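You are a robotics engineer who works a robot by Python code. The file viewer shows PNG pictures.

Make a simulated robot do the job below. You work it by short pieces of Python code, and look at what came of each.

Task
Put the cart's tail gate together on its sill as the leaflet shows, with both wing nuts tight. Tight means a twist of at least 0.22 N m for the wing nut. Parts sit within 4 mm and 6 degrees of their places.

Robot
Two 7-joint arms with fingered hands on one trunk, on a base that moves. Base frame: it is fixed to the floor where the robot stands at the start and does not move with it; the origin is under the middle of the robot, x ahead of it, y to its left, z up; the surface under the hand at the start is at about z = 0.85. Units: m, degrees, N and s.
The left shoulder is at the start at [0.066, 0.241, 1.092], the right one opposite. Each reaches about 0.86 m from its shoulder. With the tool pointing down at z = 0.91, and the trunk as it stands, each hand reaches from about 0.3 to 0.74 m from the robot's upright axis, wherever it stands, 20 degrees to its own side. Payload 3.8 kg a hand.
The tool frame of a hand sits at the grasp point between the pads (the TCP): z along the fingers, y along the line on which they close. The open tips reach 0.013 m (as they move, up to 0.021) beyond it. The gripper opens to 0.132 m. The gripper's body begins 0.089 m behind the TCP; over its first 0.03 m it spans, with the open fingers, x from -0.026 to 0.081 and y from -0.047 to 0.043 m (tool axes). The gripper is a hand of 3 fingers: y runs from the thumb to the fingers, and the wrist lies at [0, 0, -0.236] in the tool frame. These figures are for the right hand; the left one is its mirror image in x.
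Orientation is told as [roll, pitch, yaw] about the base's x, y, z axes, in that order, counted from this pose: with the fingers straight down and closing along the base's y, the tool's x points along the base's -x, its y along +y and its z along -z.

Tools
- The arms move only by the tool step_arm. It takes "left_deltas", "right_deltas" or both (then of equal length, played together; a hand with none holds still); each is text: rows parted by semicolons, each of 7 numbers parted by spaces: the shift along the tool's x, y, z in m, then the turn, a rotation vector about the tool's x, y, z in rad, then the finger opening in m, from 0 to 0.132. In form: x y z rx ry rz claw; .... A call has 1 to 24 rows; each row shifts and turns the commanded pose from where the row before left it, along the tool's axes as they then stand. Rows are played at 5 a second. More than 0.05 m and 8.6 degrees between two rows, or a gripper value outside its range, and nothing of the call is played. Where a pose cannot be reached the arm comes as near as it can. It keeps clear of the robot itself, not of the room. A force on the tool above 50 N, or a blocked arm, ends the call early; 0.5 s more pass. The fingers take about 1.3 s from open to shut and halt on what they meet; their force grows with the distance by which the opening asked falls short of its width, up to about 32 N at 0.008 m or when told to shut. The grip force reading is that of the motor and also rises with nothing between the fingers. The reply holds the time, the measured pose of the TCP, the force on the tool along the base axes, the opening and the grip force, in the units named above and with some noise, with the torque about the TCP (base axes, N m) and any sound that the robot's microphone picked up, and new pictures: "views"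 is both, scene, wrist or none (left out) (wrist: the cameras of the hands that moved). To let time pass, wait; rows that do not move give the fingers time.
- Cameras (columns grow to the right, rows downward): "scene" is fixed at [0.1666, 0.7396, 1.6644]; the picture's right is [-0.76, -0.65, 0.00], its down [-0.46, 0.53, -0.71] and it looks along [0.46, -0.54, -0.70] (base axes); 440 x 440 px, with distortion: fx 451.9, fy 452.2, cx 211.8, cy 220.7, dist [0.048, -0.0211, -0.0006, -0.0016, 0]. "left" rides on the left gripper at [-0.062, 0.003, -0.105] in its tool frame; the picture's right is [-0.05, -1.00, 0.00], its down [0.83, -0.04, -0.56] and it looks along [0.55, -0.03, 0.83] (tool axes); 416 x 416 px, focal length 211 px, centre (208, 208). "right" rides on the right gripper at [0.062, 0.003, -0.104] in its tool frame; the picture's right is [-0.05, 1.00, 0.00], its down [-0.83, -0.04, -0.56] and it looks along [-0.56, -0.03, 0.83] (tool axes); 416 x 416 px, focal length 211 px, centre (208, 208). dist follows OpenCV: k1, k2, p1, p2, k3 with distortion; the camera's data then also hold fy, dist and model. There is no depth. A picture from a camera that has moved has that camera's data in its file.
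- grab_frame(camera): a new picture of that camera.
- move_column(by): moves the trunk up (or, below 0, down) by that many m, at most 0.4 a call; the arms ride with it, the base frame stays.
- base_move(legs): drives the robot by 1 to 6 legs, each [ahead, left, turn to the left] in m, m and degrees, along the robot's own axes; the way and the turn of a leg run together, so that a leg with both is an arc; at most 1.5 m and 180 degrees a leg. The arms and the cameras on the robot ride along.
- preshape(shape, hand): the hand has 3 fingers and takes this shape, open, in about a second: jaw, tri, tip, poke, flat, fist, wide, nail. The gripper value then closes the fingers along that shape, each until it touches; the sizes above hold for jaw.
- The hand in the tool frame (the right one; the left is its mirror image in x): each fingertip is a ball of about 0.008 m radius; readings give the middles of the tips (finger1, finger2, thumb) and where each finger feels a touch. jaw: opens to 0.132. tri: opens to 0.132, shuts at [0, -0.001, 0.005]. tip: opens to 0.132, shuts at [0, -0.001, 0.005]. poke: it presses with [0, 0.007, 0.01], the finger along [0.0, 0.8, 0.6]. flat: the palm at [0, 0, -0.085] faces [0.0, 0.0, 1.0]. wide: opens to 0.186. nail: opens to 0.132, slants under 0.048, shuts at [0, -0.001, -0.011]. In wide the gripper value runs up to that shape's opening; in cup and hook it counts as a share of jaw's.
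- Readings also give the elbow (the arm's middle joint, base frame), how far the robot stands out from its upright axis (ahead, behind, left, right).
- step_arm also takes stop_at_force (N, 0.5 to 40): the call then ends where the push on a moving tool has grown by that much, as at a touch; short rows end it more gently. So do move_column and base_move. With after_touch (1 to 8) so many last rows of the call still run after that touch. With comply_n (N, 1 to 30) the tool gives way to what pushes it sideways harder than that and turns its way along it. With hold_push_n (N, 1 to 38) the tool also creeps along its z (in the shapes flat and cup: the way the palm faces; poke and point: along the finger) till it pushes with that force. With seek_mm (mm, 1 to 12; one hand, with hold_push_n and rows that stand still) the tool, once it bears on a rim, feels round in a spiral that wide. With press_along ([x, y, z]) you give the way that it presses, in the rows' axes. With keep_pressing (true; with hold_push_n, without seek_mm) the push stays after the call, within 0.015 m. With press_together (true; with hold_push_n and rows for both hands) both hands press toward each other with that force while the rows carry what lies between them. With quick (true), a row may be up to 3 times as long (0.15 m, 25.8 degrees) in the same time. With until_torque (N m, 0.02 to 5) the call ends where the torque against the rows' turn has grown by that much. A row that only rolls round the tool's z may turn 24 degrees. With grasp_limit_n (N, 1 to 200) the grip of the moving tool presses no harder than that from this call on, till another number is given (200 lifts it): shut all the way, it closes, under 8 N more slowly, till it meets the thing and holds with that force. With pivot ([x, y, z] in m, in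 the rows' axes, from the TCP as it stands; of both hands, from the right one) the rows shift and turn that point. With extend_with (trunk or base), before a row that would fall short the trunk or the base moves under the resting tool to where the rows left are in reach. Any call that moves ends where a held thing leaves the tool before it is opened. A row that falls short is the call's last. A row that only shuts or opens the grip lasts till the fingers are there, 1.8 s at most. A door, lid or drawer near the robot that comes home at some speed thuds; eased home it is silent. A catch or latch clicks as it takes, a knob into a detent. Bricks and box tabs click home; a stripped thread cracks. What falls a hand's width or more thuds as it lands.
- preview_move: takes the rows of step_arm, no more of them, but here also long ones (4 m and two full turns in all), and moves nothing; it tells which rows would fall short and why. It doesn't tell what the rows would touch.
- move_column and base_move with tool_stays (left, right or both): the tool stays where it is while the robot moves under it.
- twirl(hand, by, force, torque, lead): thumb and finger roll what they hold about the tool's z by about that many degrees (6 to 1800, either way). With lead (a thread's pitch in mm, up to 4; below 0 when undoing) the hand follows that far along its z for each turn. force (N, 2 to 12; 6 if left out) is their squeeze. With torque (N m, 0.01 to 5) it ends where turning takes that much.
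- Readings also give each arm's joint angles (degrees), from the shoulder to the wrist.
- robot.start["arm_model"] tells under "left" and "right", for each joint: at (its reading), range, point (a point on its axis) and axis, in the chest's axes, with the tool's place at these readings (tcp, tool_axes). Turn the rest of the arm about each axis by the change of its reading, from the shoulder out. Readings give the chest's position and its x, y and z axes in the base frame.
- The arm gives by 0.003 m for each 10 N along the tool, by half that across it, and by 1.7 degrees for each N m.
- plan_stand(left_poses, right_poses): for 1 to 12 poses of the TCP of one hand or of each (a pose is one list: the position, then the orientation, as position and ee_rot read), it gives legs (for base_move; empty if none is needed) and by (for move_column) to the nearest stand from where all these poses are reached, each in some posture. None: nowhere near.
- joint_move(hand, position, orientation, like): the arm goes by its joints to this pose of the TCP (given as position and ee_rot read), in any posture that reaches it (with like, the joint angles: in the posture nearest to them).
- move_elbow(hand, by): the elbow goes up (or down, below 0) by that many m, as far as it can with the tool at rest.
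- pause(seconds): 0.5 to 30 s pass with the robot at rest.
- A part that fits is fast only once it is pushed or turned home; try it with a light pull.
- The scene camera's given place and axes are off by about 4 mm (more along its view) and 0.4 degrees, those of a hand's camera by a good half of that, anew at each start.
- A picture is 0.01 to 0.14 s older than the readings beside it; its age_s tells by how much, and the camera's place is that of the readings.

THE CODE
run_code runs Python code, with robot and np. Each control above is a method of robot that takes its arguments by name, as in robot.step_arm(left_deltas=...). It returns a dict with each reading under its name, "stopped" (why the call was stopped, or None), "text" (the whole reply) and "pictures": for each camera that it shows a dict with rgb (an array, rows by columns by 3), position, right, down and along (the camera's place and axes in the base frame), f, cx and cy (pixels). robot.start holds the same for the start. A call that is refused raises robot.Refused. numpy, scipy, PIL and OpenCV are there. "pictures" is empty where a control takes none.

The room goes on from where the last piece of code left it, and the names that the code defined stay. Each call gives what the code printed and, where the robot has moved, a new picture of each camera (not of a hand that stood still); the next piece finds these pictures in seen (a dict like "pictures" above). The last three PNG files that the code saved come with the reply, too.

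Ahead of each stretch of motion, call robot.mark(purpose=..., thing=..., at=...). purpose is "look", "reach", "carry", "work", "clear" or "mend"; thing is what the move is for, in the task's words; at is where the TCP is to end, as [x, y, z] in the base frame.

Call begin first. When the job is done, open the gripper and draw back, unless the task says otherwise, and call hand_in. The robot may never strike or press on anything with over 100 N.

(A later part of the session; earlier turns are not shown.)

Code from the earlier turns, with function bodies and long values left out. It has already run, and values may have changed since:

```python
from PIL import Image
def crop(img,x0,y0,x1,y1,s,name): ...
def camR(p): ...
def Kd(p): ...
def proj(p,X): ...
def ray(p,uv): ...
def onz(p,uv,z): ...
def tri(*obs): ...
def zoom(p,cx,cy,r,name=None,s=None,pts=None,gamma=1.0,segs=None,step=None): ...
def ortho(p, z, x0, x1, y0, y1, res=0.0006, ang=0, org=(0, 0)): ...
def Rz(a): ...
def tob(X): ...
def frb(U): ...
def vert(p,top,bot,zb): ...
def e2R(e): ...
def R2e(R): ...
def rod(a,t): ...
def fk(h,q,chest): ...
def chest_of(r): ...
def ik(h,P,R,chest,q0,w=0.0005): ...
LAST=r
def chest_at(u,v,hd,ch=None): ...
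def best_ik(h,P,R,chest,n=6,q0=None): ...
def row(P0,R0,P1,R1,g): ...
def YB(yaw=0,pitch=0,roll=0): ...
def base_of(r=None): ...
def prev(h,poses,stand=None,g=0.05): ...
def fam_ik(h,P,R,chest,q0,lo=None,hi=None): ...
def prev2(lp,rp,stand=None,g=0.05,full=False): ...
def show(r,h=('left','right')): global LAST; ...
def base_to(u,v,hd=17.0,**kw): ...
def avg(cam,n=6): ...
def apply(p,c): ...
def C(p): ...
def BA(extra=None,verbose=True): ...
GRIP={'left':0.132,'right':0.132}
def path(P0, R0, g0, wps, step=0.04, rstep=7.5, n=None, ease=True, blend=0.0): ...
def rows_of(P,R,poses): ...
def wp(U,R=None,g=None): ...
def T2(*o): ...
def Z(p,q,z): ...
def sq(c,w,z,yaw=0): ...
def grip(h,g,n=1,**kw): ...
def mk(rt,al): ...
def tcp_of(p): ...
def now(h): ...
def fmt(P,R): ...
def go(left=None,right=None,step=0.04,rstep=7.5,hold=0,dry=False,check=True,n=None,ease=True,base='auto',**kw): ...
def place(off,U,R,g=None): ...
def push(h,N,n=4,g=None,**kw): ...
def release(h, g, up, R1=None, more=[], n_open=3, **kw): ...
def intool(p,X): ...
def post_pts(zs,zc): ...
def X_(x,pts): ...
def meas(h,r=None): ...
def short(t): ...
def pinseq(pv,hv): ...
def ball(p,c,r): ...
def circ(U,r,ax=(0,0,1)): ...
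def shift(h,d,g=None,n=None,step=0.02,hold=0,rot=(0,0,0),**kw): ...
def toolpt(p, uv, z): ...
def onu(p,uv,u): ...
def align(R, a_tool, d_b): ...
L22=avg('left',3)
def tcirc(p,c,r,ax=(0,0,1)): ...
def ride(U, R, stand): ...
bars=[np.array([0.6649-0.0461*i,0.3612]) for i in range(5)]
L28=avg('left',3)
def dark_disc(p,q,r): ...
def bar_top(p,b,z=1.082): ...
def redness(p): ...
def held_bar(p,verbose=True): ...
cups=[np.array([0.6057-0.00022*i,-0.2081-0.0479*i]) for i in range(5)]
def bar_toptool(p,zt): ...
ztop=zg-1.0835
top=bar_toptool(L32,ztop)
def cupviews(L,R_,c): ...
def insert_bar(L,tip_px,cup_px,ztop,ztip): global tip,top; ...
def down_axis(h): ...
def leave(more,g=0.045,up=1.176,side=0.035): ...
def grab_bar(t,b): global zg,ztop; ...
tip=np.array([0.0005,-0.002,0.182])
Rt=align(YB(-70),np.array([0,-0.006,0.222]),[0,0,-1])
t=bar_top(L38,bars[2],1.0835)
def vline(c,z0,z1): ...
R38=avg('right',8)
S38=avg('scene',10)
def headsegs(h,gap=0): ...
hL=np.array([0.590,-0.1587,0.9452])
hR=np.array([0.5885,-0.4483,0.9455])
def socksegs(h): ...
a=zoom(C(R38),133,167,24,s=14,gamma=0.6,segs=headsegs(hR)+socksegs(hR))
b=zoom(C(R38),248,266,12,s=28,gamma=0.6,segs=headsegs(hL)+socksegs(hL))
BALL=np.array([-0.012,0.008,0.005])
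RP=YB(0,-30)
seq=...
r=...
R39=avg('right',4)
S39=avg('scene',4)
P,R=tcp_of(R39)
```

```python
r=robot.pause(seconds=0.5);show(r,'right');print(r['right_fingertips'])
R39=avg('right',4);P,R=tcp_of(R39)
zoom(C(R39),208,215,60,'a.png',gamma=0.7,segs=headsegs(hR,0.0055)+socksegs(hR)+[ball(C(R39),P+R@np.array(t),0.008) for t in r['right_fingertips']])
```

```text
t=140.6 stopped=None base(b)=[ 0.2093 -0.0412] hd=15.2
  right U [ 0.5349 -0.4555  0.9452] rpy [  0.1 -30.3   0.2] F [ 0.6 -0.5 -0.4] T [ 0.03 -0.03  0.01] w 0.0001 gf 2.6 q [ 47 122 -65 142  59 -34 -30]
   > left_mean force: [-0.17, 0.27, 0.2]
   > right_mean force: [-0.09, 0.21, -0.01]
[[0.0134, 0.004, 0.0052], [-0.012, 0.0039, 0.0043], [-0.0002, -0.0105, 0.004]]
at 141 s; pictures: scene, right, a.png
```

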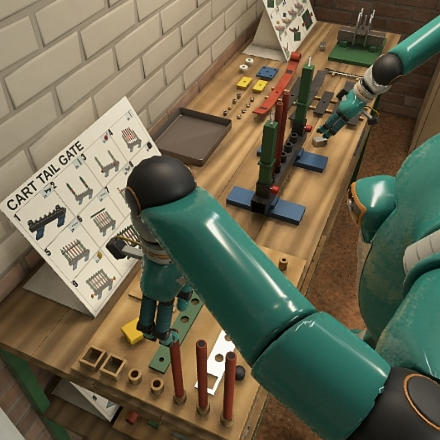

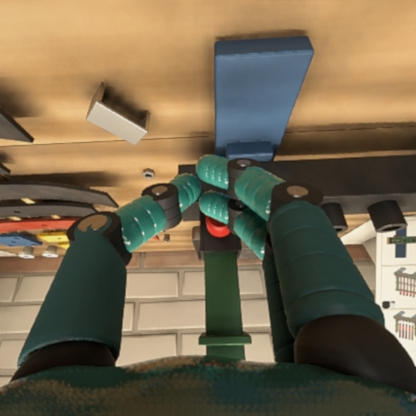

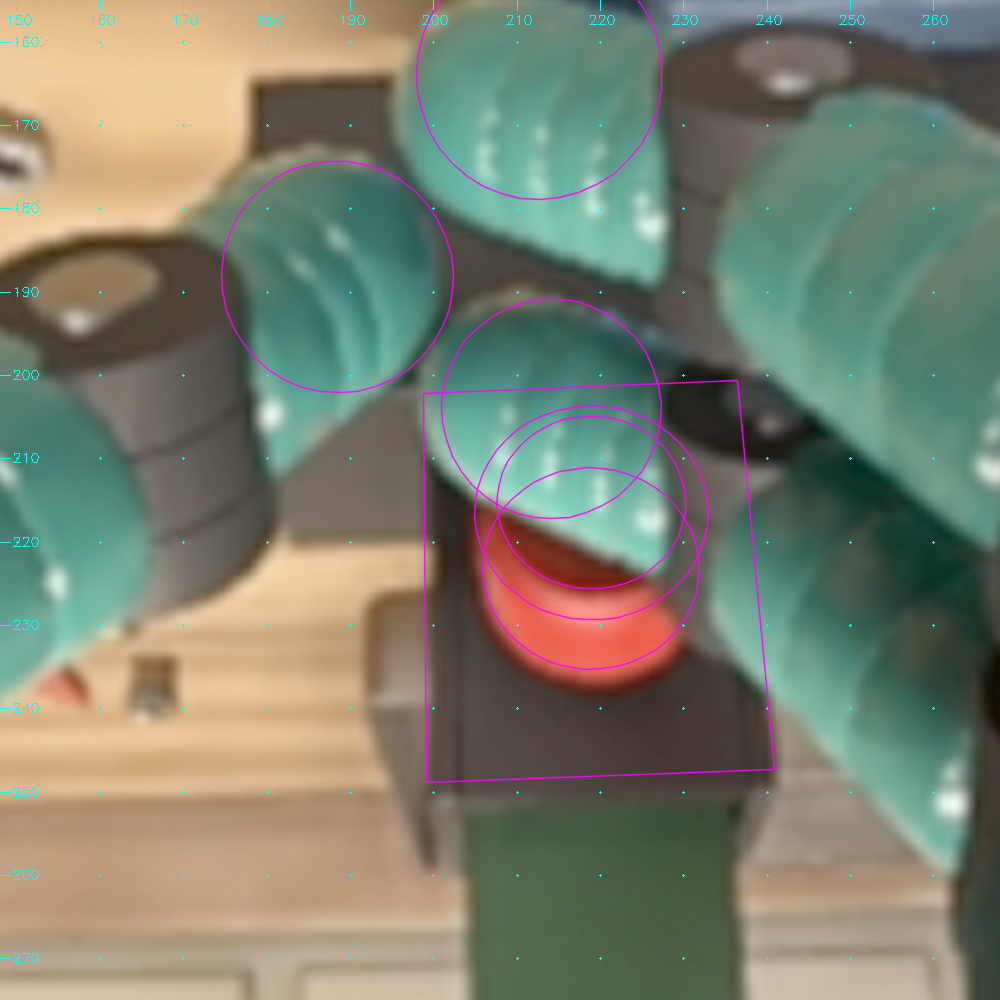

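```python
BALL=np.array([-0.012,0.003,0.005]);hRp=hR+[0,0,0.001]
r=go(right=[place(BALL,hRp-[0.033,0,0],RP,0),place(BALL,hRp-[0.018,0,0],RP,0)],step=0.004,stop_at_force=3)
P,R=now('right');b0=tob(P+R@BALL);print('ball',b0,r.get('right_touch'))
r=push('right',25,10,press_along=[float(a) for a in R.T@frb([1,0,0])])
P,R=now('right');print('ball',tob(P+R@BALL),r['right_fingertips'])
S40=avg('scene',6);zoom(C(S40),312,122,22,'b.png',gamma=0.7)
```

```text
cmd-now right [ 0.2 -1.  -1.6] [-0.1   0.13 -0.02]
t=142.4 stopped=stopped in row 7 (right hand): the force on the tool changed by as much as was asked; the commanded pose now lies on the row's line, as far along as the tool got base(b)=[ 0.2094 -0.0411] hd=15.2
  right U [ 0.5487 -0.4527  0.9428] rpy [  0.1 -30.2   0.2] F [-0.1  0.   0.7] T [-0.01 -0.01  0.  ] w 0.0001 gf 31.7 q [ 48 118 -63 140  61 -36 -31]
   > right joints allow a turn about the tool's z of: [200.0, -140.0]
   > stopped in row 7 (right hand): the force on the tool changed by as much as was asked; the commanded pose now lies on the row's line, as far along as the tool got
   now right [ 0.5496 -0.4524  0.9429] [ -0.04 -30.09   0.07] err mm [-8.1 -1.1 -2. ]
ball [ 0.5624 -0.4494  0.9444] None
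t=145.0 stopped=None base(b)=[ 0.2093 -0.0412] hd=15.2
  right U [ 0.5553 -0.4513  0.9423] rpy [  0.3 -29.4  -0.3] F [-24.8   4.    0.6] T [-0.03 -0.02 -0.02] w 0.0001 gf 32.0 q [ 48 116 -62 138  63 -38 -33]
   > left_mean force: [-0.09, -0.06, 0.07]
   > right_mean force: [-17.47, -3.12, 0.18]
   > right_touch: [-, [-0.0132, -0.0023, 0.0041], -]
   > right joints allow a turn about the tool's z of: [200.0, -140.0]
   > heard: snap
   now [ 0.5525 -0.4519  0.9429] [  0.4  -29.31  -0.31]
ball [ 0.5655 -0.4489  0.9444] [[0.0121, -0.003, 0.0022], [-0.0124, -0.0048, -0.0001], [0.0004, 0.0011, -0.0012]]
at 145 s; pictures: scene, right, b.png
```

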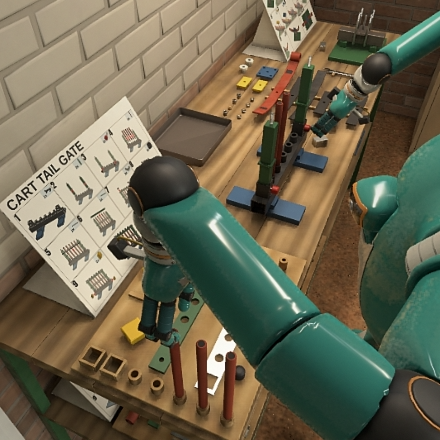

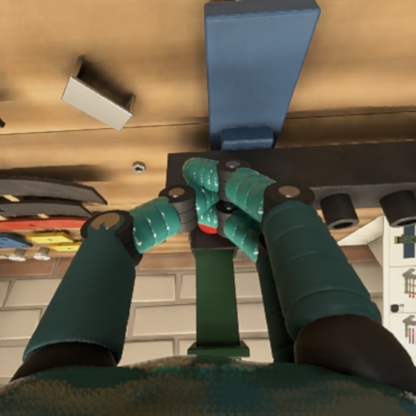

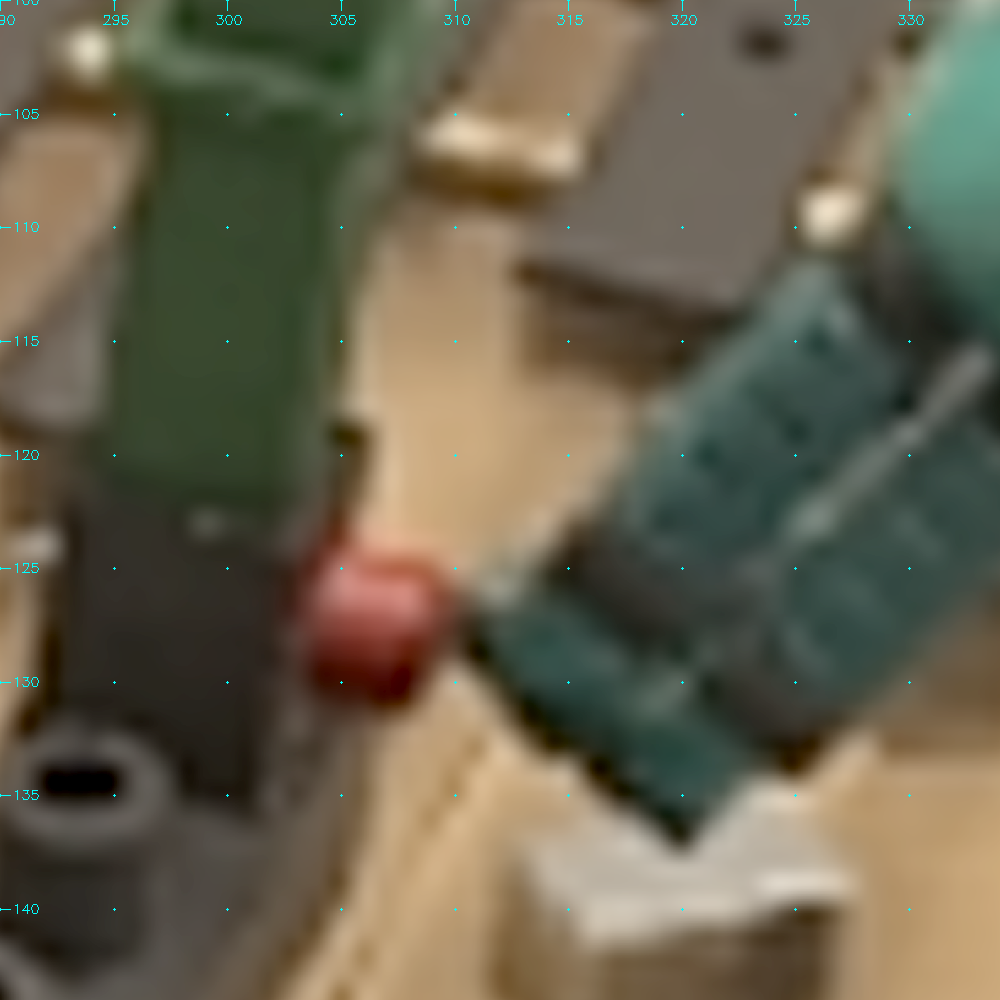

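```python
BALL=np.array([-0.012,-0.004,0.002])
for yaw,pit in [(0,-12),(20,-15),(35,-20),(0,-18)]:
    R2_=YB(yaw,pit)
    seq=[place(BALL,hR-[0.045,0,-0.005],RP,0),place(BALL,hL-[0.042,0.04,-0.005],R2_,0),place(BALL,hL-[0.04,0,0],R2_,0),place(BALL,hL-[0.012,0,0],R2_,0),place(BALL,hL-[0.05,0,-0.005],R2_,0),wp([0.467,-0.453,1.081],YB(55,-10))]
    print(yaw,pit,prev2(None,[(a[0],a[1]) for a in seq],None))
```

```text
0 -12 right hand would fall short: row 2, 3, 4, 5, 6 (row 2: joint 1, 2 at its end (1 is at the shoulder); short by 0.029 m and 2.0 degrees; another posture
20 -15 every row is in reach
35 -20 every row is in reach
0 -18 right hand would fall short: row 2, 3, 4, 5, 6 (row 2: joint 1, 2 at its end (1 is at the shoulder); short by 0.027 m and 1.0 degrees; another posture
at 145 s; pictures: scene
```

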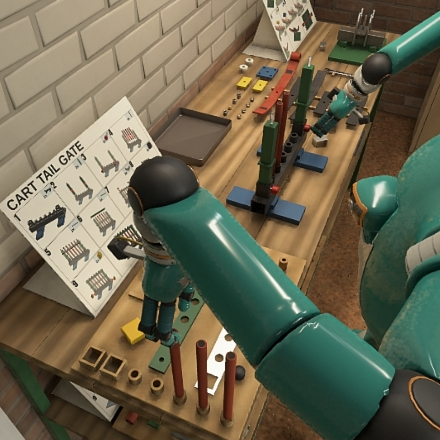

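```python
R2_=YB(20,-15)
robot.mark(purpose="mend",thing="first pin (press home)",at=list(place(BALL,hL-[0.023,0,0],R2_)[0]))
r=go(right=[place(BALL,hR-[0.055,0,-0.005],RP,0),place(BALL,hL-[0.045,0.05,-0.005],R2_,0),place(BALL,hL-[0.04,0,0],R2_,0)],step=0.035)
print(r['right_fingertips'])
R41=avg('right',4);P,R=tcp_of(R41)
zoom(C(R41),208,215,60,'a.png',gamma=0.7,segs=headsegs(hL,0.0055)+socksegs(hL)+[ball(C(R41),P+R@np.array(t),0.008) for t in r['right_fingertips']])
```

```text
t=148.6 stopped=None base(b)=[ 0.2093 -0.0412] hd=15.2
  right U [ 0.5507 -0.1606  0.9426] rpy [ -0.6 -15.4  20.1] F [-2.   0.1 -0.9] T [-0.01  0.02 -0.04] w 0.0001 gf 31.7 q [  60   46  -45  136   64 -107  -24]
   > right joints allow a turn about the tool's z of: [200.0, -160.0]
   now right [ 0.5504 -0.1597  0.9436] [ -0.64 -15.25  20.15] err mm [13.2 -0.7 -0.4]
[[0.0121, -0.003, 0.0022], [-0.0118, -0.0047, 0.0015], [0.0004, 0.0011, -0.0012]]
at 149 s; pictures: scene, right, a.png
```

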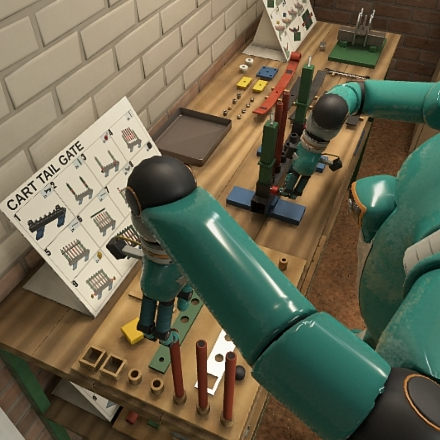

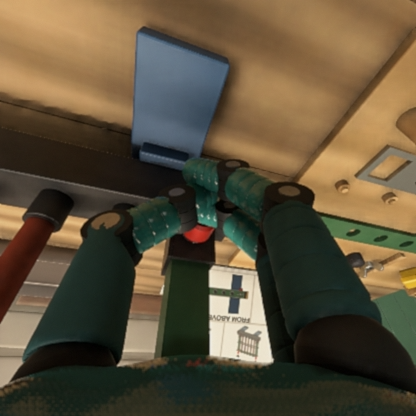

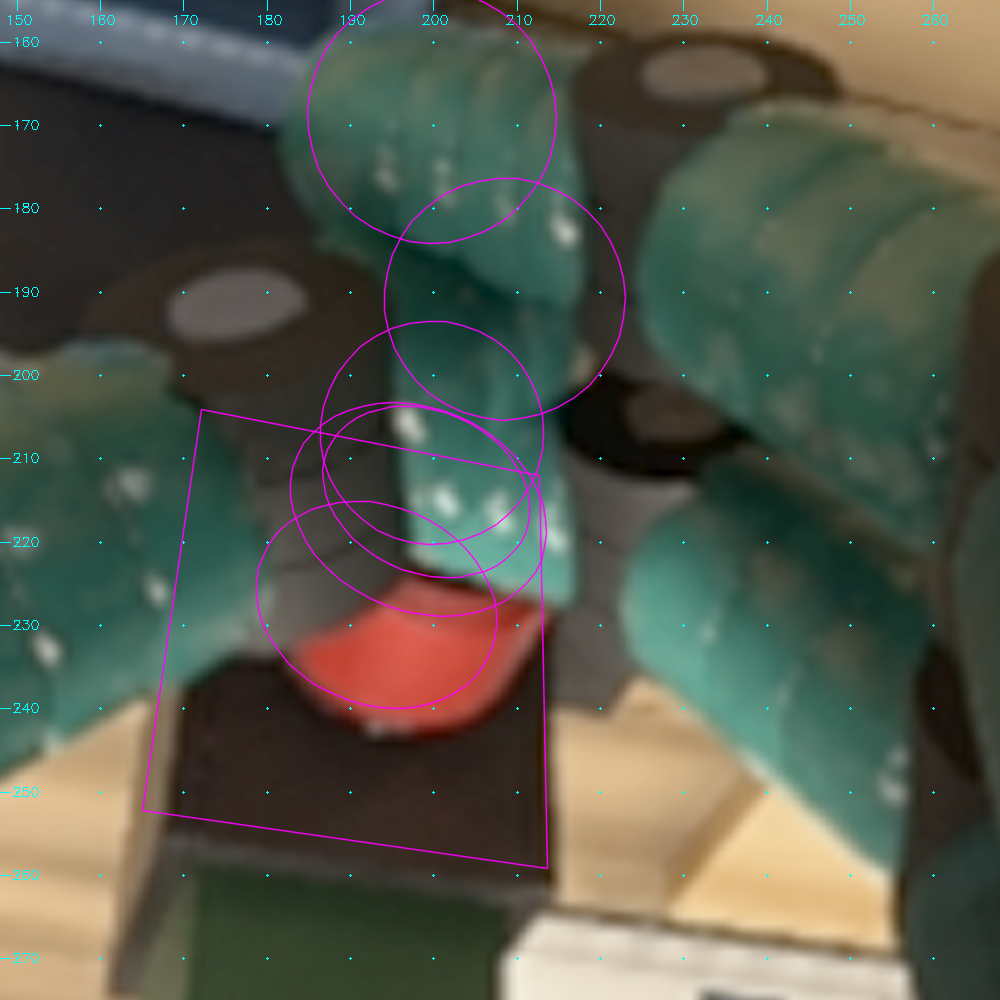

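```python
P,R=now('right')
r=push('right',22,8,press_along=[float(a) for a in R.T@frb([1,0,0])])
P,R=now('right');print('ball',tob(P+R@BALL),r['right_fingertips'])
S42=avg('scene',6);zoom(C(S42),278,185,22,'b.png',gamma=0.7,segs=headsegs(hL))
```

```text
t=150.3 stopped=None base(b)=[ 0.2093 -0.0412] hd=15.2
  right U [ 0.5571 -0.1623  0.9422] rpy [ -0.7 -14.6  20.4] F [-22.2  -4.2   0.2] T [ 0.02  0.04 -0.03] w 0.0001 gf 32.3 q [  60   46  -45  134   65 -107  -26]
   > left_mean force: [0.17, -0.29, 0.06]
   > right_mean force: [-12.96, -6.34, -0.5]
   > right_touch: [-, [-0.0123, -0.0043, 0.004], -]
   > right joints allow a turn about the tool's z of: [200.0, -150.0]
   > heard: snap
   now [ 0.5546 -0.1626  0.9437] [ -0.6  -14.53  20.44]
ball [ 0.5674 -0.1622  0.9448] [[0.0121, -0.003, 0.0022], [-0.0125, -0.0036, 0.0009], [0.0004, 0.0011, -0.0012]]
at 150 s; pictures: scene, right, b.png
```

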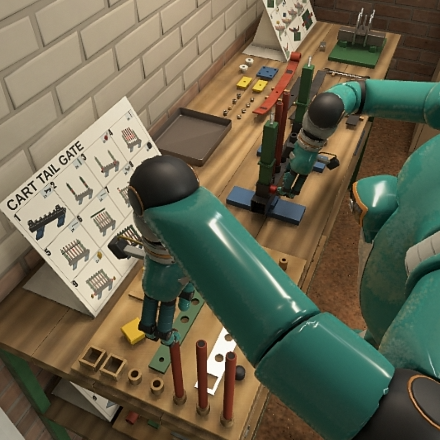

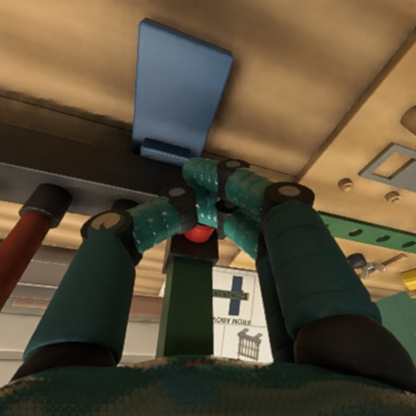

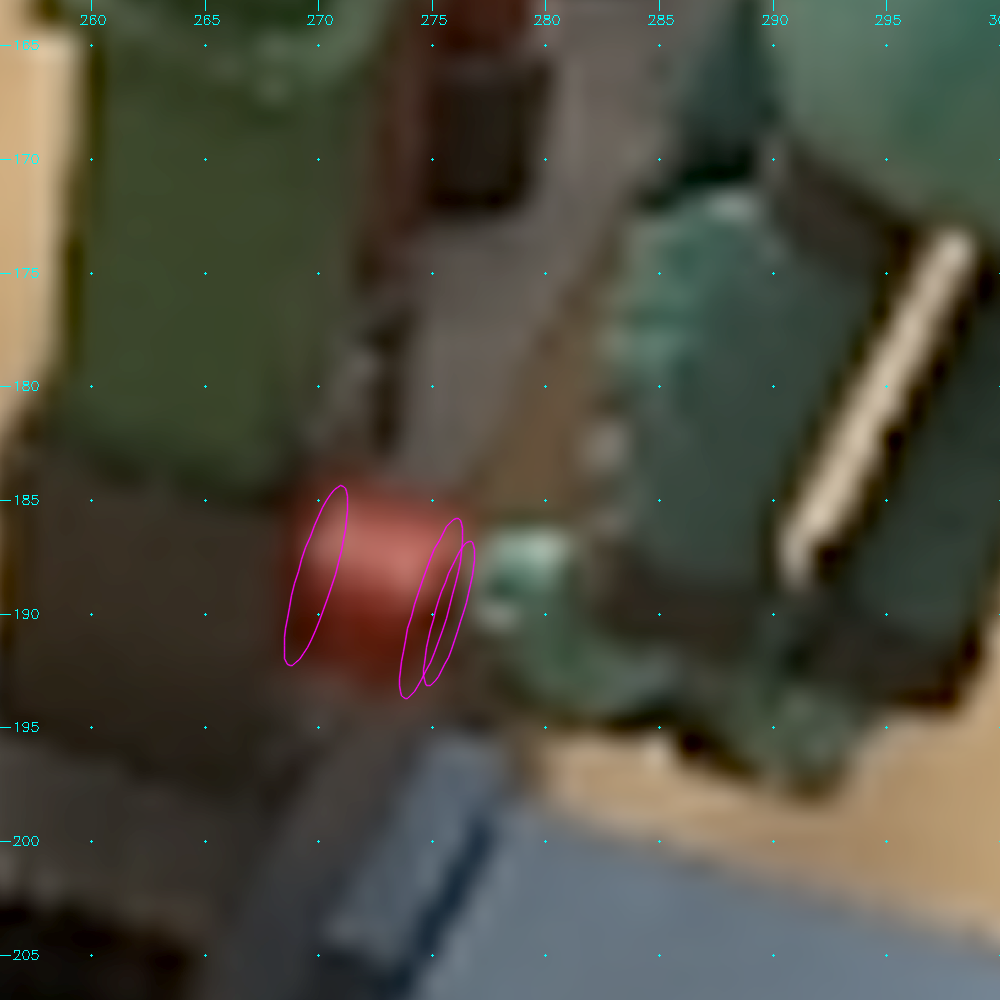

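```python
_now=now
def start(h):
    P,R=_now(h);F=np.array(LAST[h+'_ft_force'])
    return (P-F*0.0005 if np.linalg.norm(F)>5 else P),R
import inspect
def go(left=None,right=None,step=0.04,rstep=7.5,hold=0,dry=False,check=True,n=None,ease=True,pre=None,**kw):
    W={h:w for h,w in (('left',left),('right',right)) if w};pl={};st={}
    for h,w in W.items():
        P,R=start(h);st[h]=(P,R);ww=[];Rl=R
        if pre: GRIP[h]=pre[0]
        for a in w: Rl=Rl if a[1] is None else a[1];ww.append((a[0],Rl,a[2]))
        W[h]=ww;pl[h]=path(P,R,GRIP[h],ww,step,rstep,n,ease)
    N=max(len(p) for p in pl.values())
    for h in W:
        if len(pl[h])<N: pl[h]=path(*st[h],GRIP[h],W[h],step,rstep,N,ease)
        pl[h]+= [pl[h][-1]]*hold
        if pre: pl[h]=[(*st[h],pre[0])]*pre[1]+pl[h]
    rows={h:rows_of(*st[h],pl[h]) for h in W};N=len(pl[h])
    if check:
        t=robot.preview_move(**{h+'_deltas':'; '.join(rows[h] if N<=24 else rows_of(*st[h],pl[h][1::2]+pl[h][-1:])) for h in W})['text']
        t=' | '.join(l for l in t.split('\n') if 'fingertips' not in l)
        if dry or 'fall short' in t:
            print(N,'rows; preview:',t)
            if not dry: raise RuntimeError('not moved')
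    if dry: return pl
    for i in range(0,N,24):
        r=robot.step_arm(**{h+'_deltas':'; '.join(rows[h][i:i+24]) for h in W},**kw)
        if r['stopped']: break
    show(r,tuple(W))
    for h in W:
        GRIP[h]=pl[h][-1][2];P,R=now(h)
        print('   now',h,fmt(P,R),'err mm',(tob(P-pl[h][-1][0])*1000).round(1))
    return r
robot.mark(purpose="clear",thing="first pin",at=list(frb([0.467,-0.453,1.081])))
r=go(right=[wp([0.52,-0.175,0.955],R2_,0.0),wp([0.49,-0.3,1.02],YB(38,-12),0.07),wp([0.467,-0.453,1.081],YB(55,-10),0.132)],step=0.04)
robot.mark(purpose="reach",thing="third bar",at=list(frb([*bars[2],1.04])))
t=bar_top(avg('left',3),bars[2],1.0835)
grab_bar(t,bars[2])
```

```text
11 rows; preview: right hand would fall short: row 3, 4, 5, 6, 7, 8, 9, 10, 11 (row 3: joint 4, 6 at its end (1 is at the shoulder); short by 0.037 m and 5.0 degrees; another posture of the arm reaches the last pose; with extend_with the robot looks for a place from which the rows are in reach)
Traceback (most recent call last):
  File "code81", line 36, in <module>
    r=go(right=[wp([0.52,-0.175,0.955],R2_,0.0),wp([0.49,-0.3,1.02],YB(38,-12),0.07),wp([0.467,-0.453,1.081],YB(55,-10),0.132)],step=0.04)
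  File "code81", line 25, in go
    if not dry: raise RuntimeError('not moved')
                ^^^^^^^^^^^^^^^^^^^^^^^^^^^^^^^
RuntimeError: not moved
at 150 s; pictures: scene
```

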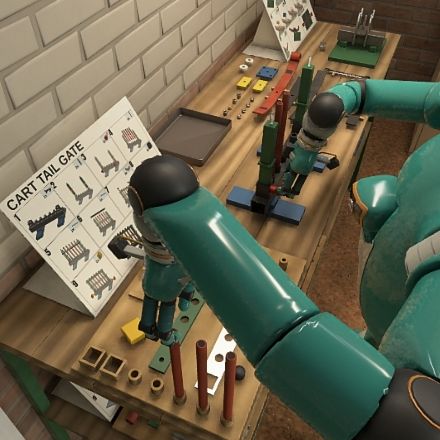

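```python
for W in ([wp([0.535,-0.17,0.948],R2_,0.0),wp([0.53,-0.3,0.95],YB(15,-15),0.0),wp([0.52,-0.43,0.97],YB(25,-15),0.03),wp([0.467,-0.453,1.081],YB(55,-10),0.132)],
          [wp([0.535,-0.17,0.948],R2_,0.0),wp([0.535,-0.3,0.96],YB(25,-8),0.0),wp([0.52,-0.42,1.0],YB(40,-8),0.03),wp([0.475,-0.46,1.07],YB(55,-8),0.132)],
          [wp([0.535,-0.17,0.948],R2_,0.0),wp([0.53,-0.3,0.95],YB(10,-22),0.0),wp([0.52,-0.44,0.96],YB(10,-25),0.03),wp([0.467,-0.453,1.081],YB(55,-10),0.132)]):
    go(right=W,dry=True)
```

```text
13 rows; preview: every row is in reach
11 rows; preview: every row is in reach
15 rows; preview: right hand would fall short: row 3, 4, 5, 6 (row 3: joint 4, 6 at its end (1 is at the shoulder); short by 0.03 m and 3.0 degrees; another posture of the arm reaches the last pose; with extend_with the robot looks for a place from which the rows are in reach)
at 150 s; pictures: scene
```

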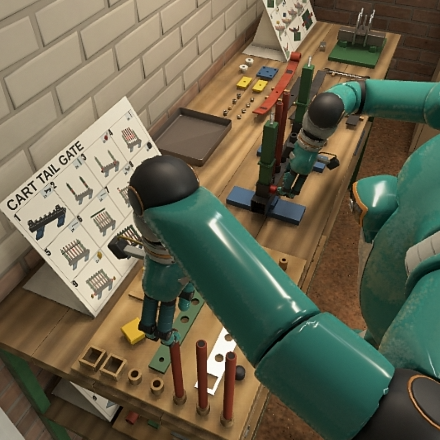

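```python
r=go(right=[wp([0.535,-0.17,0.948],R2_,0.0),wp([0.53,-0.3,0.95],YB(15,-15),0.0),wp([0.52,-0.43,0.97],YB(25,-15),0.03),wp([0.467,-0.453,1.081],YB(55,-10),0.132)])
robot.mark(purpose="reach",thing="third bar",at=list(frb([*bars[2],1.04])))
t=bar_top(avg('left',3),bars[2],1.0835)
grab_bar(t,bars[2])
```

```text
t=153.8 stopped=None base(b)=[ 0.2094 -0.0411] hd=15.2
  right U [ 0.4635 -0.4523  1.0771] rpy [ -0.6 -10.9  54.9] F [-0.   0.3  0.3] T [-0.03  0.02  0.  ] w 0.1245 gf 0.0 q [ -11   87   47  126  110 -104 -111]
   > right joints allow a turn about the tool's z of: [290.0, -60.0]
   now right [ 0.4626 -0.4526  1.0756] [ -0.41 -10.69  54.97] err mm [-4.4  0.4 -5.4]
   top px [205.4 168.9] d 12.2 [0.5746 0.3616 1.0835] [-0.0018  0.0012  0.0383]
t=155.1 stopped=None base(b)=[ 0.2094 -0.0412] hd=15.2
  left U [0.5756 0.3606 1.0415] rpy [0.5 0.1 0.1] F [ 0.2  0.2 -0.2] T [-0.   -0.01 -0.03] w 0.0291 gf 0.0 q [ 122  105 -111  116  -74   84  -58]
   > left joints allow a turn about the tool's z of: [110.0, -230.0]
   now [0.5751 0.3593 1.0426] [ 0.45  0.11 -0.03]
   top px [200.8 254.5] d 21.1 [0.5732 0.361  1.0835] [ 0.0021  0.002  -0.0409]
t=156.6 stopped=None base(b)=[ 0.2093 -0.0412] hd=15.2
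  left U [0.5755 0.3607 1.0414] rpy [0.5 0.1 0.1] F [-0.5  0.1  0.6] T [0.02 0.01 0.03] w 0.0074 gf 11.9 q [ 122  105 -111  116  -74   84  -58]
   > left_touch: [[-0.0054, 0.0062, 0.0053], [0.0066, 0.0072, 0.0044], [0.0002, -0.0055, 0.0042]]
   > left joints allow a turn about the tool's z of: [110.0, -230.0]
[[-0.0114, 0.0099, 0.005], [0.0116, 0.0111, 0.005], [0.0003, -0.0121, 0.0049]]
at 157 s; pictures: scene, right, left
```

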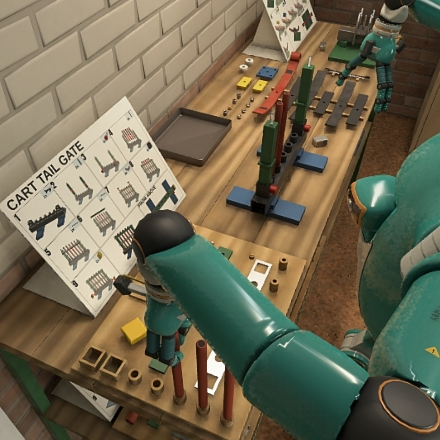

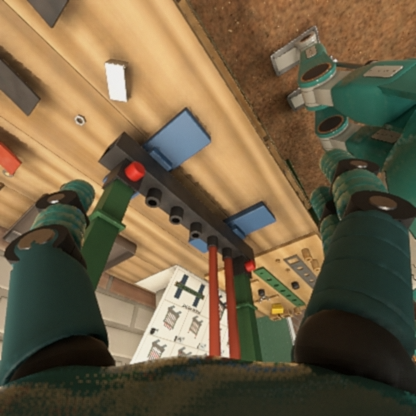

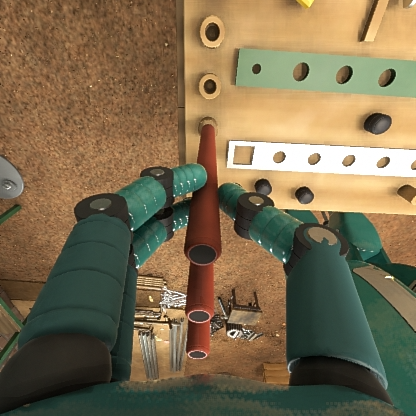

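```python
def carry_bar(c,vr,yaw,name):
    global tip,Rt
    robot.mark(purpose="carry",thing=name,at=list(frb([*c,1.105])))
    P,R=now('left');U=tob(P);b=base_of();v0=tob([b[0],b[1],0])[1];tip=np.array([0.001,-0.003,0.182])
    Rt=align(YB(yaw),np.array([0,-0.007,0.222]),[0,0,-1])
    vm=c[1]+0.06+(v0-vr)
    r=go(left=[wp([U[0],U[1],1.078],R),wp([U[0]+0.015,0.30,1.11],YB(-5)),wp([0.67,vm,1.145],YB(yaw+10))],step=0.045)
    r=base_to(0.21,vr,15.2)
    r=go(left=[wp([0.648,c[1]+0.008,1.143],Rt),place(tip,[*c,0.956],Rt)],step=0.03);print(r['left_fingertips'])
    L=avg('left',5);R_=avg('right',5);cupviews(L,R_,c);print(bar_toptool(L,ztop));return L,R_
L43,R43=carry_bar(cups[2],-0.15,-60,"third bar")
```

```text
t=159.9 stopped=None base(b)=[ 0.2093 -0.0412] hd=15.2
  left U [ 0.6679 -0.136   1.1422] rpy [  0.    0.  -50.1] F [-0.3 -0.3 -0.9] T [0.01 0.03 0.  ] w 0.0073 gf 11.9 q [129  23 -93  61 -54  90 -76]
   > left_touch: [[-0.007, 0.0054, 0.0048], [0.0072, 0.0068, 0.0045], [0.0003, -0.0049, 0.0043]]
   > left joints allow a turn about the tool's z of: [100.0, -270.0]
   now left [ 0.6692 -0.1373  1.1418] [  0.06  -0.09 -50.13] err mm [-0.8 -2.2 -3.2]
t=161.9 stopped=None base(b)=[ 0.209  -0.1549] hd=15.0
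  left U [ 0.6685 -0.2468  1.1419] rpy [ -0.1   0.  -50.1] F [ 0.3 -0.4 -0.9] T [ 0.   -0.03  0.  ] w 0.0073 gf 11.6 q [130  23 -92  62 -54  90 -76]
  right U [ 0.4631 -0.5641  1.0761] rpy [ -0.5 -10.8  54.8] F [-0.   0.6  0.4] T [ 0.01 -0.   -0.05] w 0.1293 gf 0.1 q [ -13   88   48  126  110 -103 -111]
   > left_touch: [[-0.0072, 0.0064, 0.0044], [0.0072, 0.0068, 0.0037], [0.0005, -0.0046, 0.0044]]
t=163.2 stopped=None base(b)=[ 0.2091 -0.155 ] hd=15.0
  left U [ 0.6036 -0.306   1.1386] rpy [  1.8  -0.1 -59.7] F [-0.7  0.5 -2.1] T [-0.05 -0.02  0.  ] w 0.0073 gf 12.1 q [133  17 -89  66 -55  88 -74]
   > left_touch: [[-0.0073, 0.0063, 0.0048], [0.0064, 0.0067, 0.0037], [0.0009, -0.005, 0.0042]]
   > left joints allow a turn about the tool's z of: [100.0, -280.0]
   now left [ 0.6047 -0.3061  1.1379] [  1.86  -0.1  -59.76] err mm [ 1.3  0.  -0.1]
[[-0.0122, 0.009, 0.0046], [0.0117, 0.0097, 0.0051], [0.0, -0.0121, 0.0028]]
[ 0.0021  0.0032 -0.04  ]
at 163 s; pictures: scene, right, left, a.png
```

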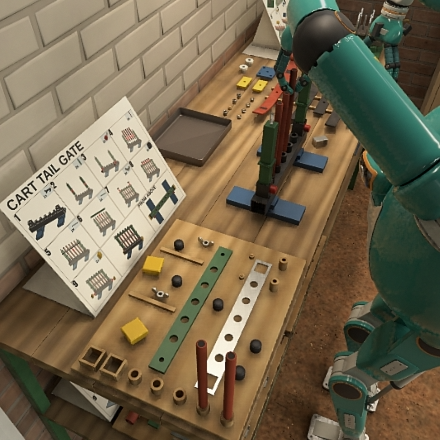

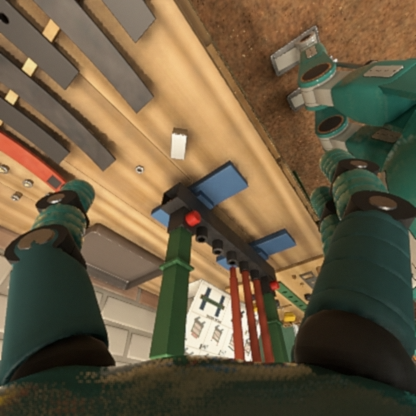

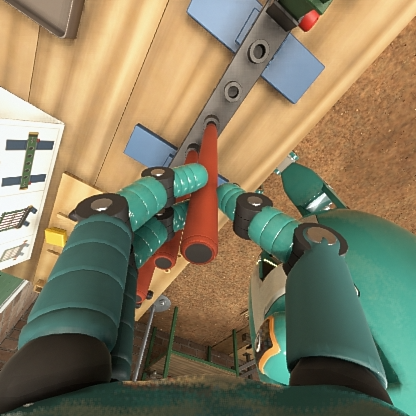

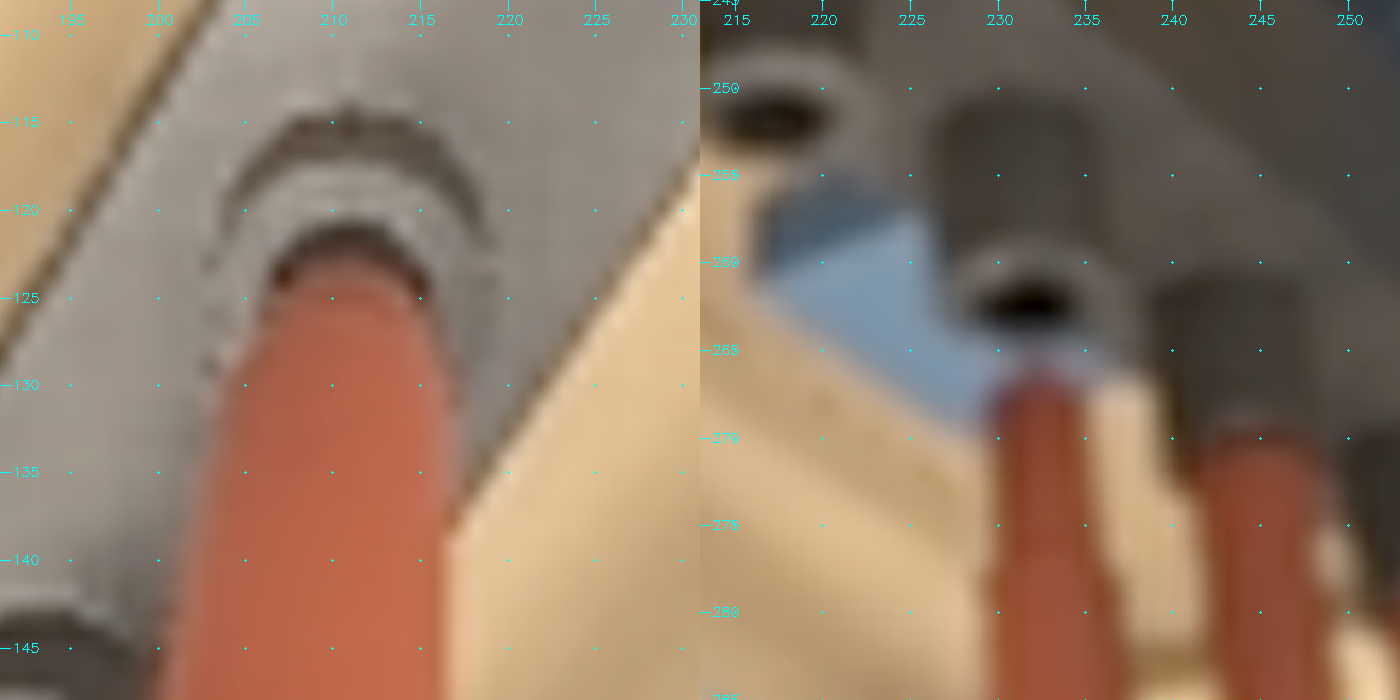

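```python
def insert_bar(L,tip_px,cup_px,ztip=0.182,lead=0.0):
    global tip,top
    top=bar_toptool(L,ztop);tip=toolpt(L,tip_px,ztip-0.002)+[0.0056,-lead,0.002]
    c=Z(L,cup_px,0.9465);P,R=tcp_of(L);d=tob(frb(c)-(P+R@tip));lean=tob(R@(tip-top));print('tip',tip,'cup',c,'d',d,'lean',np.degrees(lean[:2]/0.222))
    dl=R.T@frb([d[0],d[1],0]);dn=R.T@np.array([0,0,-1.]);n=int(np.ceil((-d[2]+0.027-0.004)/0.004))
    rows=['%.5f %.5f %.5f 0 0 0 0'%tuple(dl*0.6+dn*0.002),'%.5f %.5f %.5f 0 0 0 0'%tuple(dl*0.4+dn*0.002)]+['%.5f %.5f %.5f 0 0 0 0'%tuple(dn*0.004)]*n
    r=robot.step_arm(left_deltas='; '.join(rows),stop_at_force=4);show(r,'left')
    P,R=now('left');z=tob(P+R@tip);print('tip',z);return z[2]
z=insert_bar(L43,(210.7,122.8),(211.0,125.3))
cupviews(avg('left',3),avg('right',3),cups[2])
```

```text
tip [ 0.0021 -0.0039  0.182 ] cup [ 0.6052 -0.3039  0.9465] d [-0.0004 -0.0004 -0.0093] lean [ 0.0831 -0.0725]
t=164.9 stopped=stopped in row 6 (left hand): the force on the tool changed by as much as was asked; the commanded pose now lies on the row's line, as far along as the tool got base(b)=[ 0.2091 -0.1551] hd=15.0
  left U [ 0.6033 -0.3059  1.1269] rpy [  1.7   0.  -59.8] F [-0.6  0.1 -0.4] T [ 0.01 -0.04 -0.01] w 0.0076 gf 11.8 q [132  17 -89  67 -56  87 -73]
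   > left_touch: [[-0.0062, 0.0066, 0.0044], [0.0076, 0.0073, 0.0037], [0.0005, -0.0046, 0.0021]]
   > left joints allow a turn about the tool's z of: [100.0, -280.0]
   > stopped in row 6 (left hand): the force on the tool changed by as much as was asked; the commanded pose now lies on the row's line, as far along as the tool got
tip [ 0.6029 -0.3039  0.945 ]
at 165 s; pictures: scene, left, a.png
```

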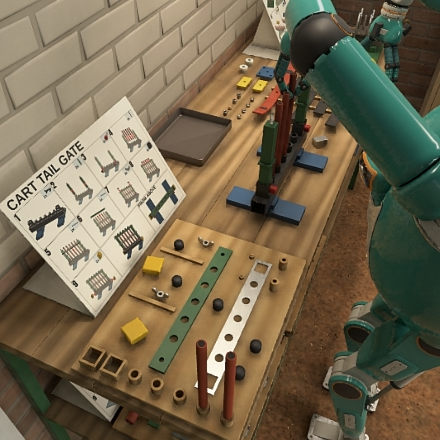

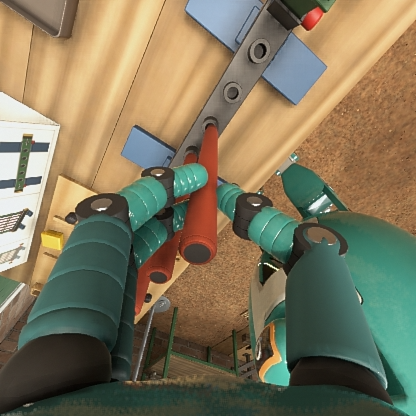

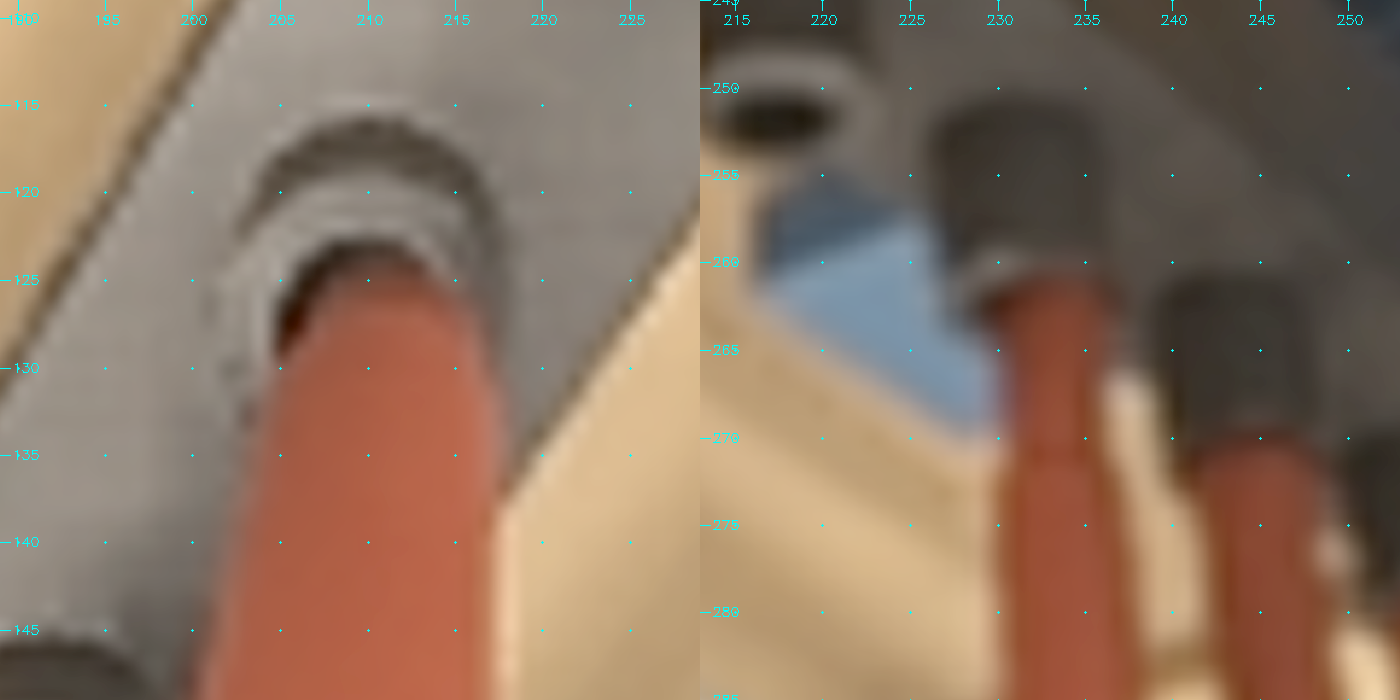

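```python
def retry(dx,dy):
    dn=np.array(down_axis('left'));dl=np.array([dx,dy,0]);dl-=dn*(dl@dn)
    rows=['%.5f %.5f %.5f 0 0 0 0'%tuple(v) for v in [-dn*0.004,dl,np.zeros(3)]+[dn*0.004]*8]
    r=robot.step_arm(left_deltas='; '.join(rows),stop_at_force=4);show(r,'left')
    P,R=now('left');z=tob(P+R@tip);print('tip',z);return z[2]
z=retry(-0.001,0.003)
cupviews(avg('left',3),avg('right',3),cups[2])
```

```text
t=166.7 stopped=stopped in row 6 (left hand): the force on the tool changed by as much as was asked; the commanded pose now lies on the row's line, as far along as the tool got base(b)=[ 0.2091 -0.155 ] hd=15.0
  left U [ 0.6087 -0.3047  1.1268] rpy [  1.7   0.  -59.8] F [0.6 0.6 0.7] T [0.   0.01 0.01] w 0.0076 gf 12.1 q [132  17 -89  67 -56  87 -74]
   > left_touch: [[-0.007, 0.0059, 0.0041], [0.008, 0.007, 0.0045], [0.0001, -0.005, 0.0029]]
   > left joints allow a turn about the tool's z of: [100.0, -280.0]
   > stopped in row 6 (left hand): the force on the tool changed by as much as was asked; the commanded pose now lies on the row's line, as far along as the tool got
tip [ 0.6071 -0.3009  0.9452]
at 167 s; pictures: scene, left, a.png
```

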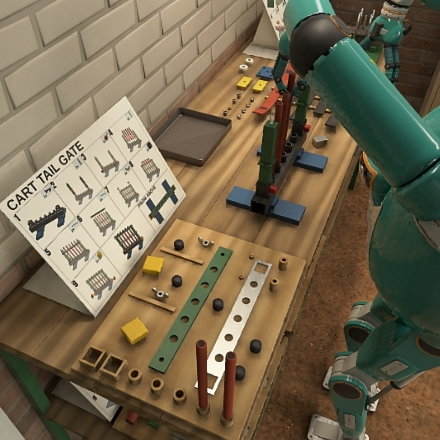

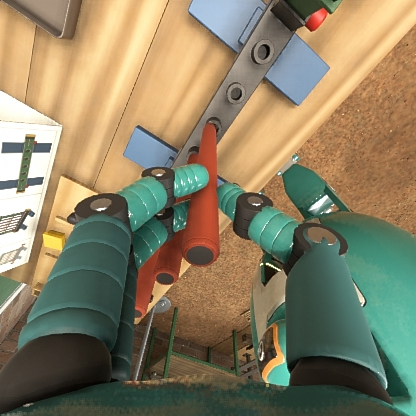

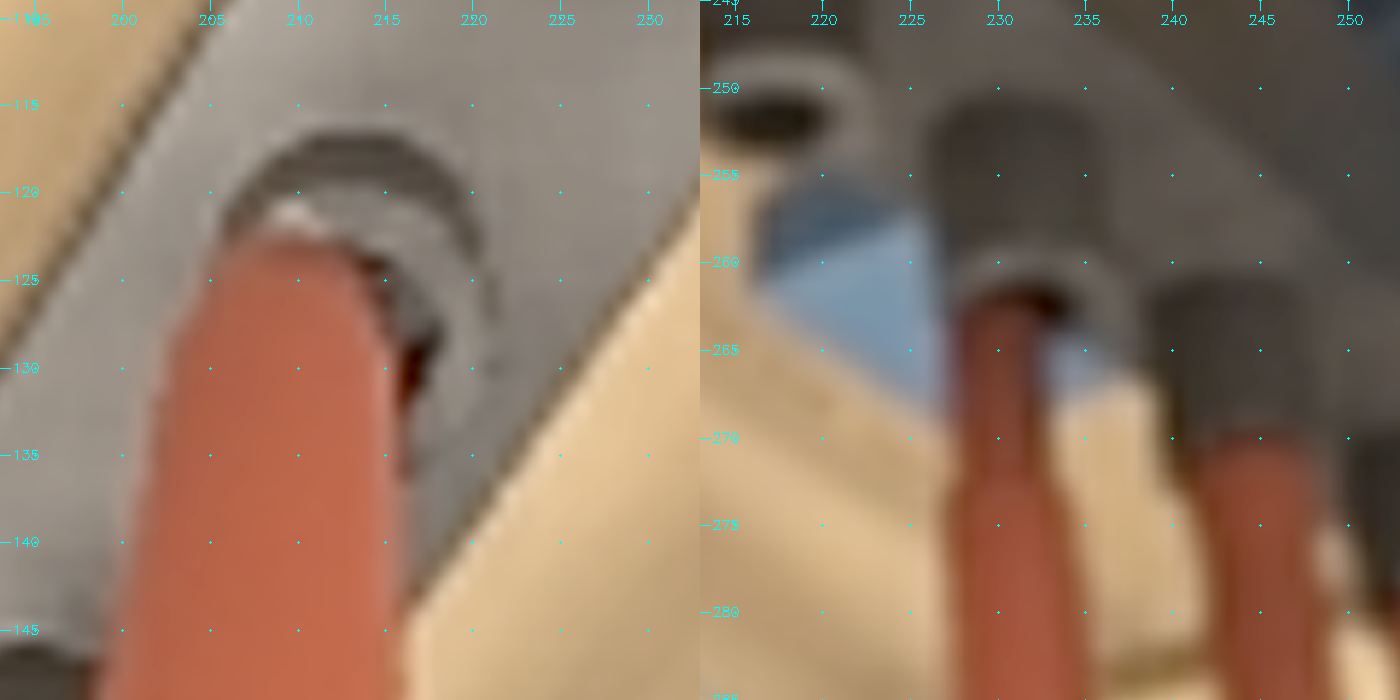

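```python
robot.mark(purpose="mend",thing="third bar",at=list(frb([*cups[2],1.105])))
def nudge(dx,dy,up):
    dn=np.array(down_axis('left'));dl=np.array([dx,dy,0]);dl-=dn*(dl@dn)
    vs=[-dn*up,dl] if up>0 else [dl-dn*up]
    r=robot.step_arm(left_deltas='; '.join('%.5f %.5f %.5f 0 0 0 0'%tuple(v) for v in vs));show(r,'left')
    P,R=now('left');print('tip',tob(P+R@tip))
nudge(0.0008,-0.0042,0.004)
L44=avg('left',4);cupviews(L44,avg('right',4),cups[2])
```

```text
t=167.5 stopped=None base(b)=[ 0.2091 -0.155 ] hd=15.0
  left U [ 0.6018 -0.3054  1.1316] rpy [  1.7  -0.1 -59.8] F [-0.4  0.2 -1.7] T [-0.02 -0.03 -0.01] w 0.0071 gf 12.5 q [132  17 -89  67 -56  88 -73]
   > left_touch: [[-0.0069, 0.0052, 0.0049], [0.0071, 0.0072, 0.0037], [-0.0001, -0.0044, 0.0038]]
   > left joints allow a turn about the tool's z of: [100.0, -280.0]
tip [ 0.6029 -0.3039  0.9493]
at 168 s; pictures: scene, left, a.png
```

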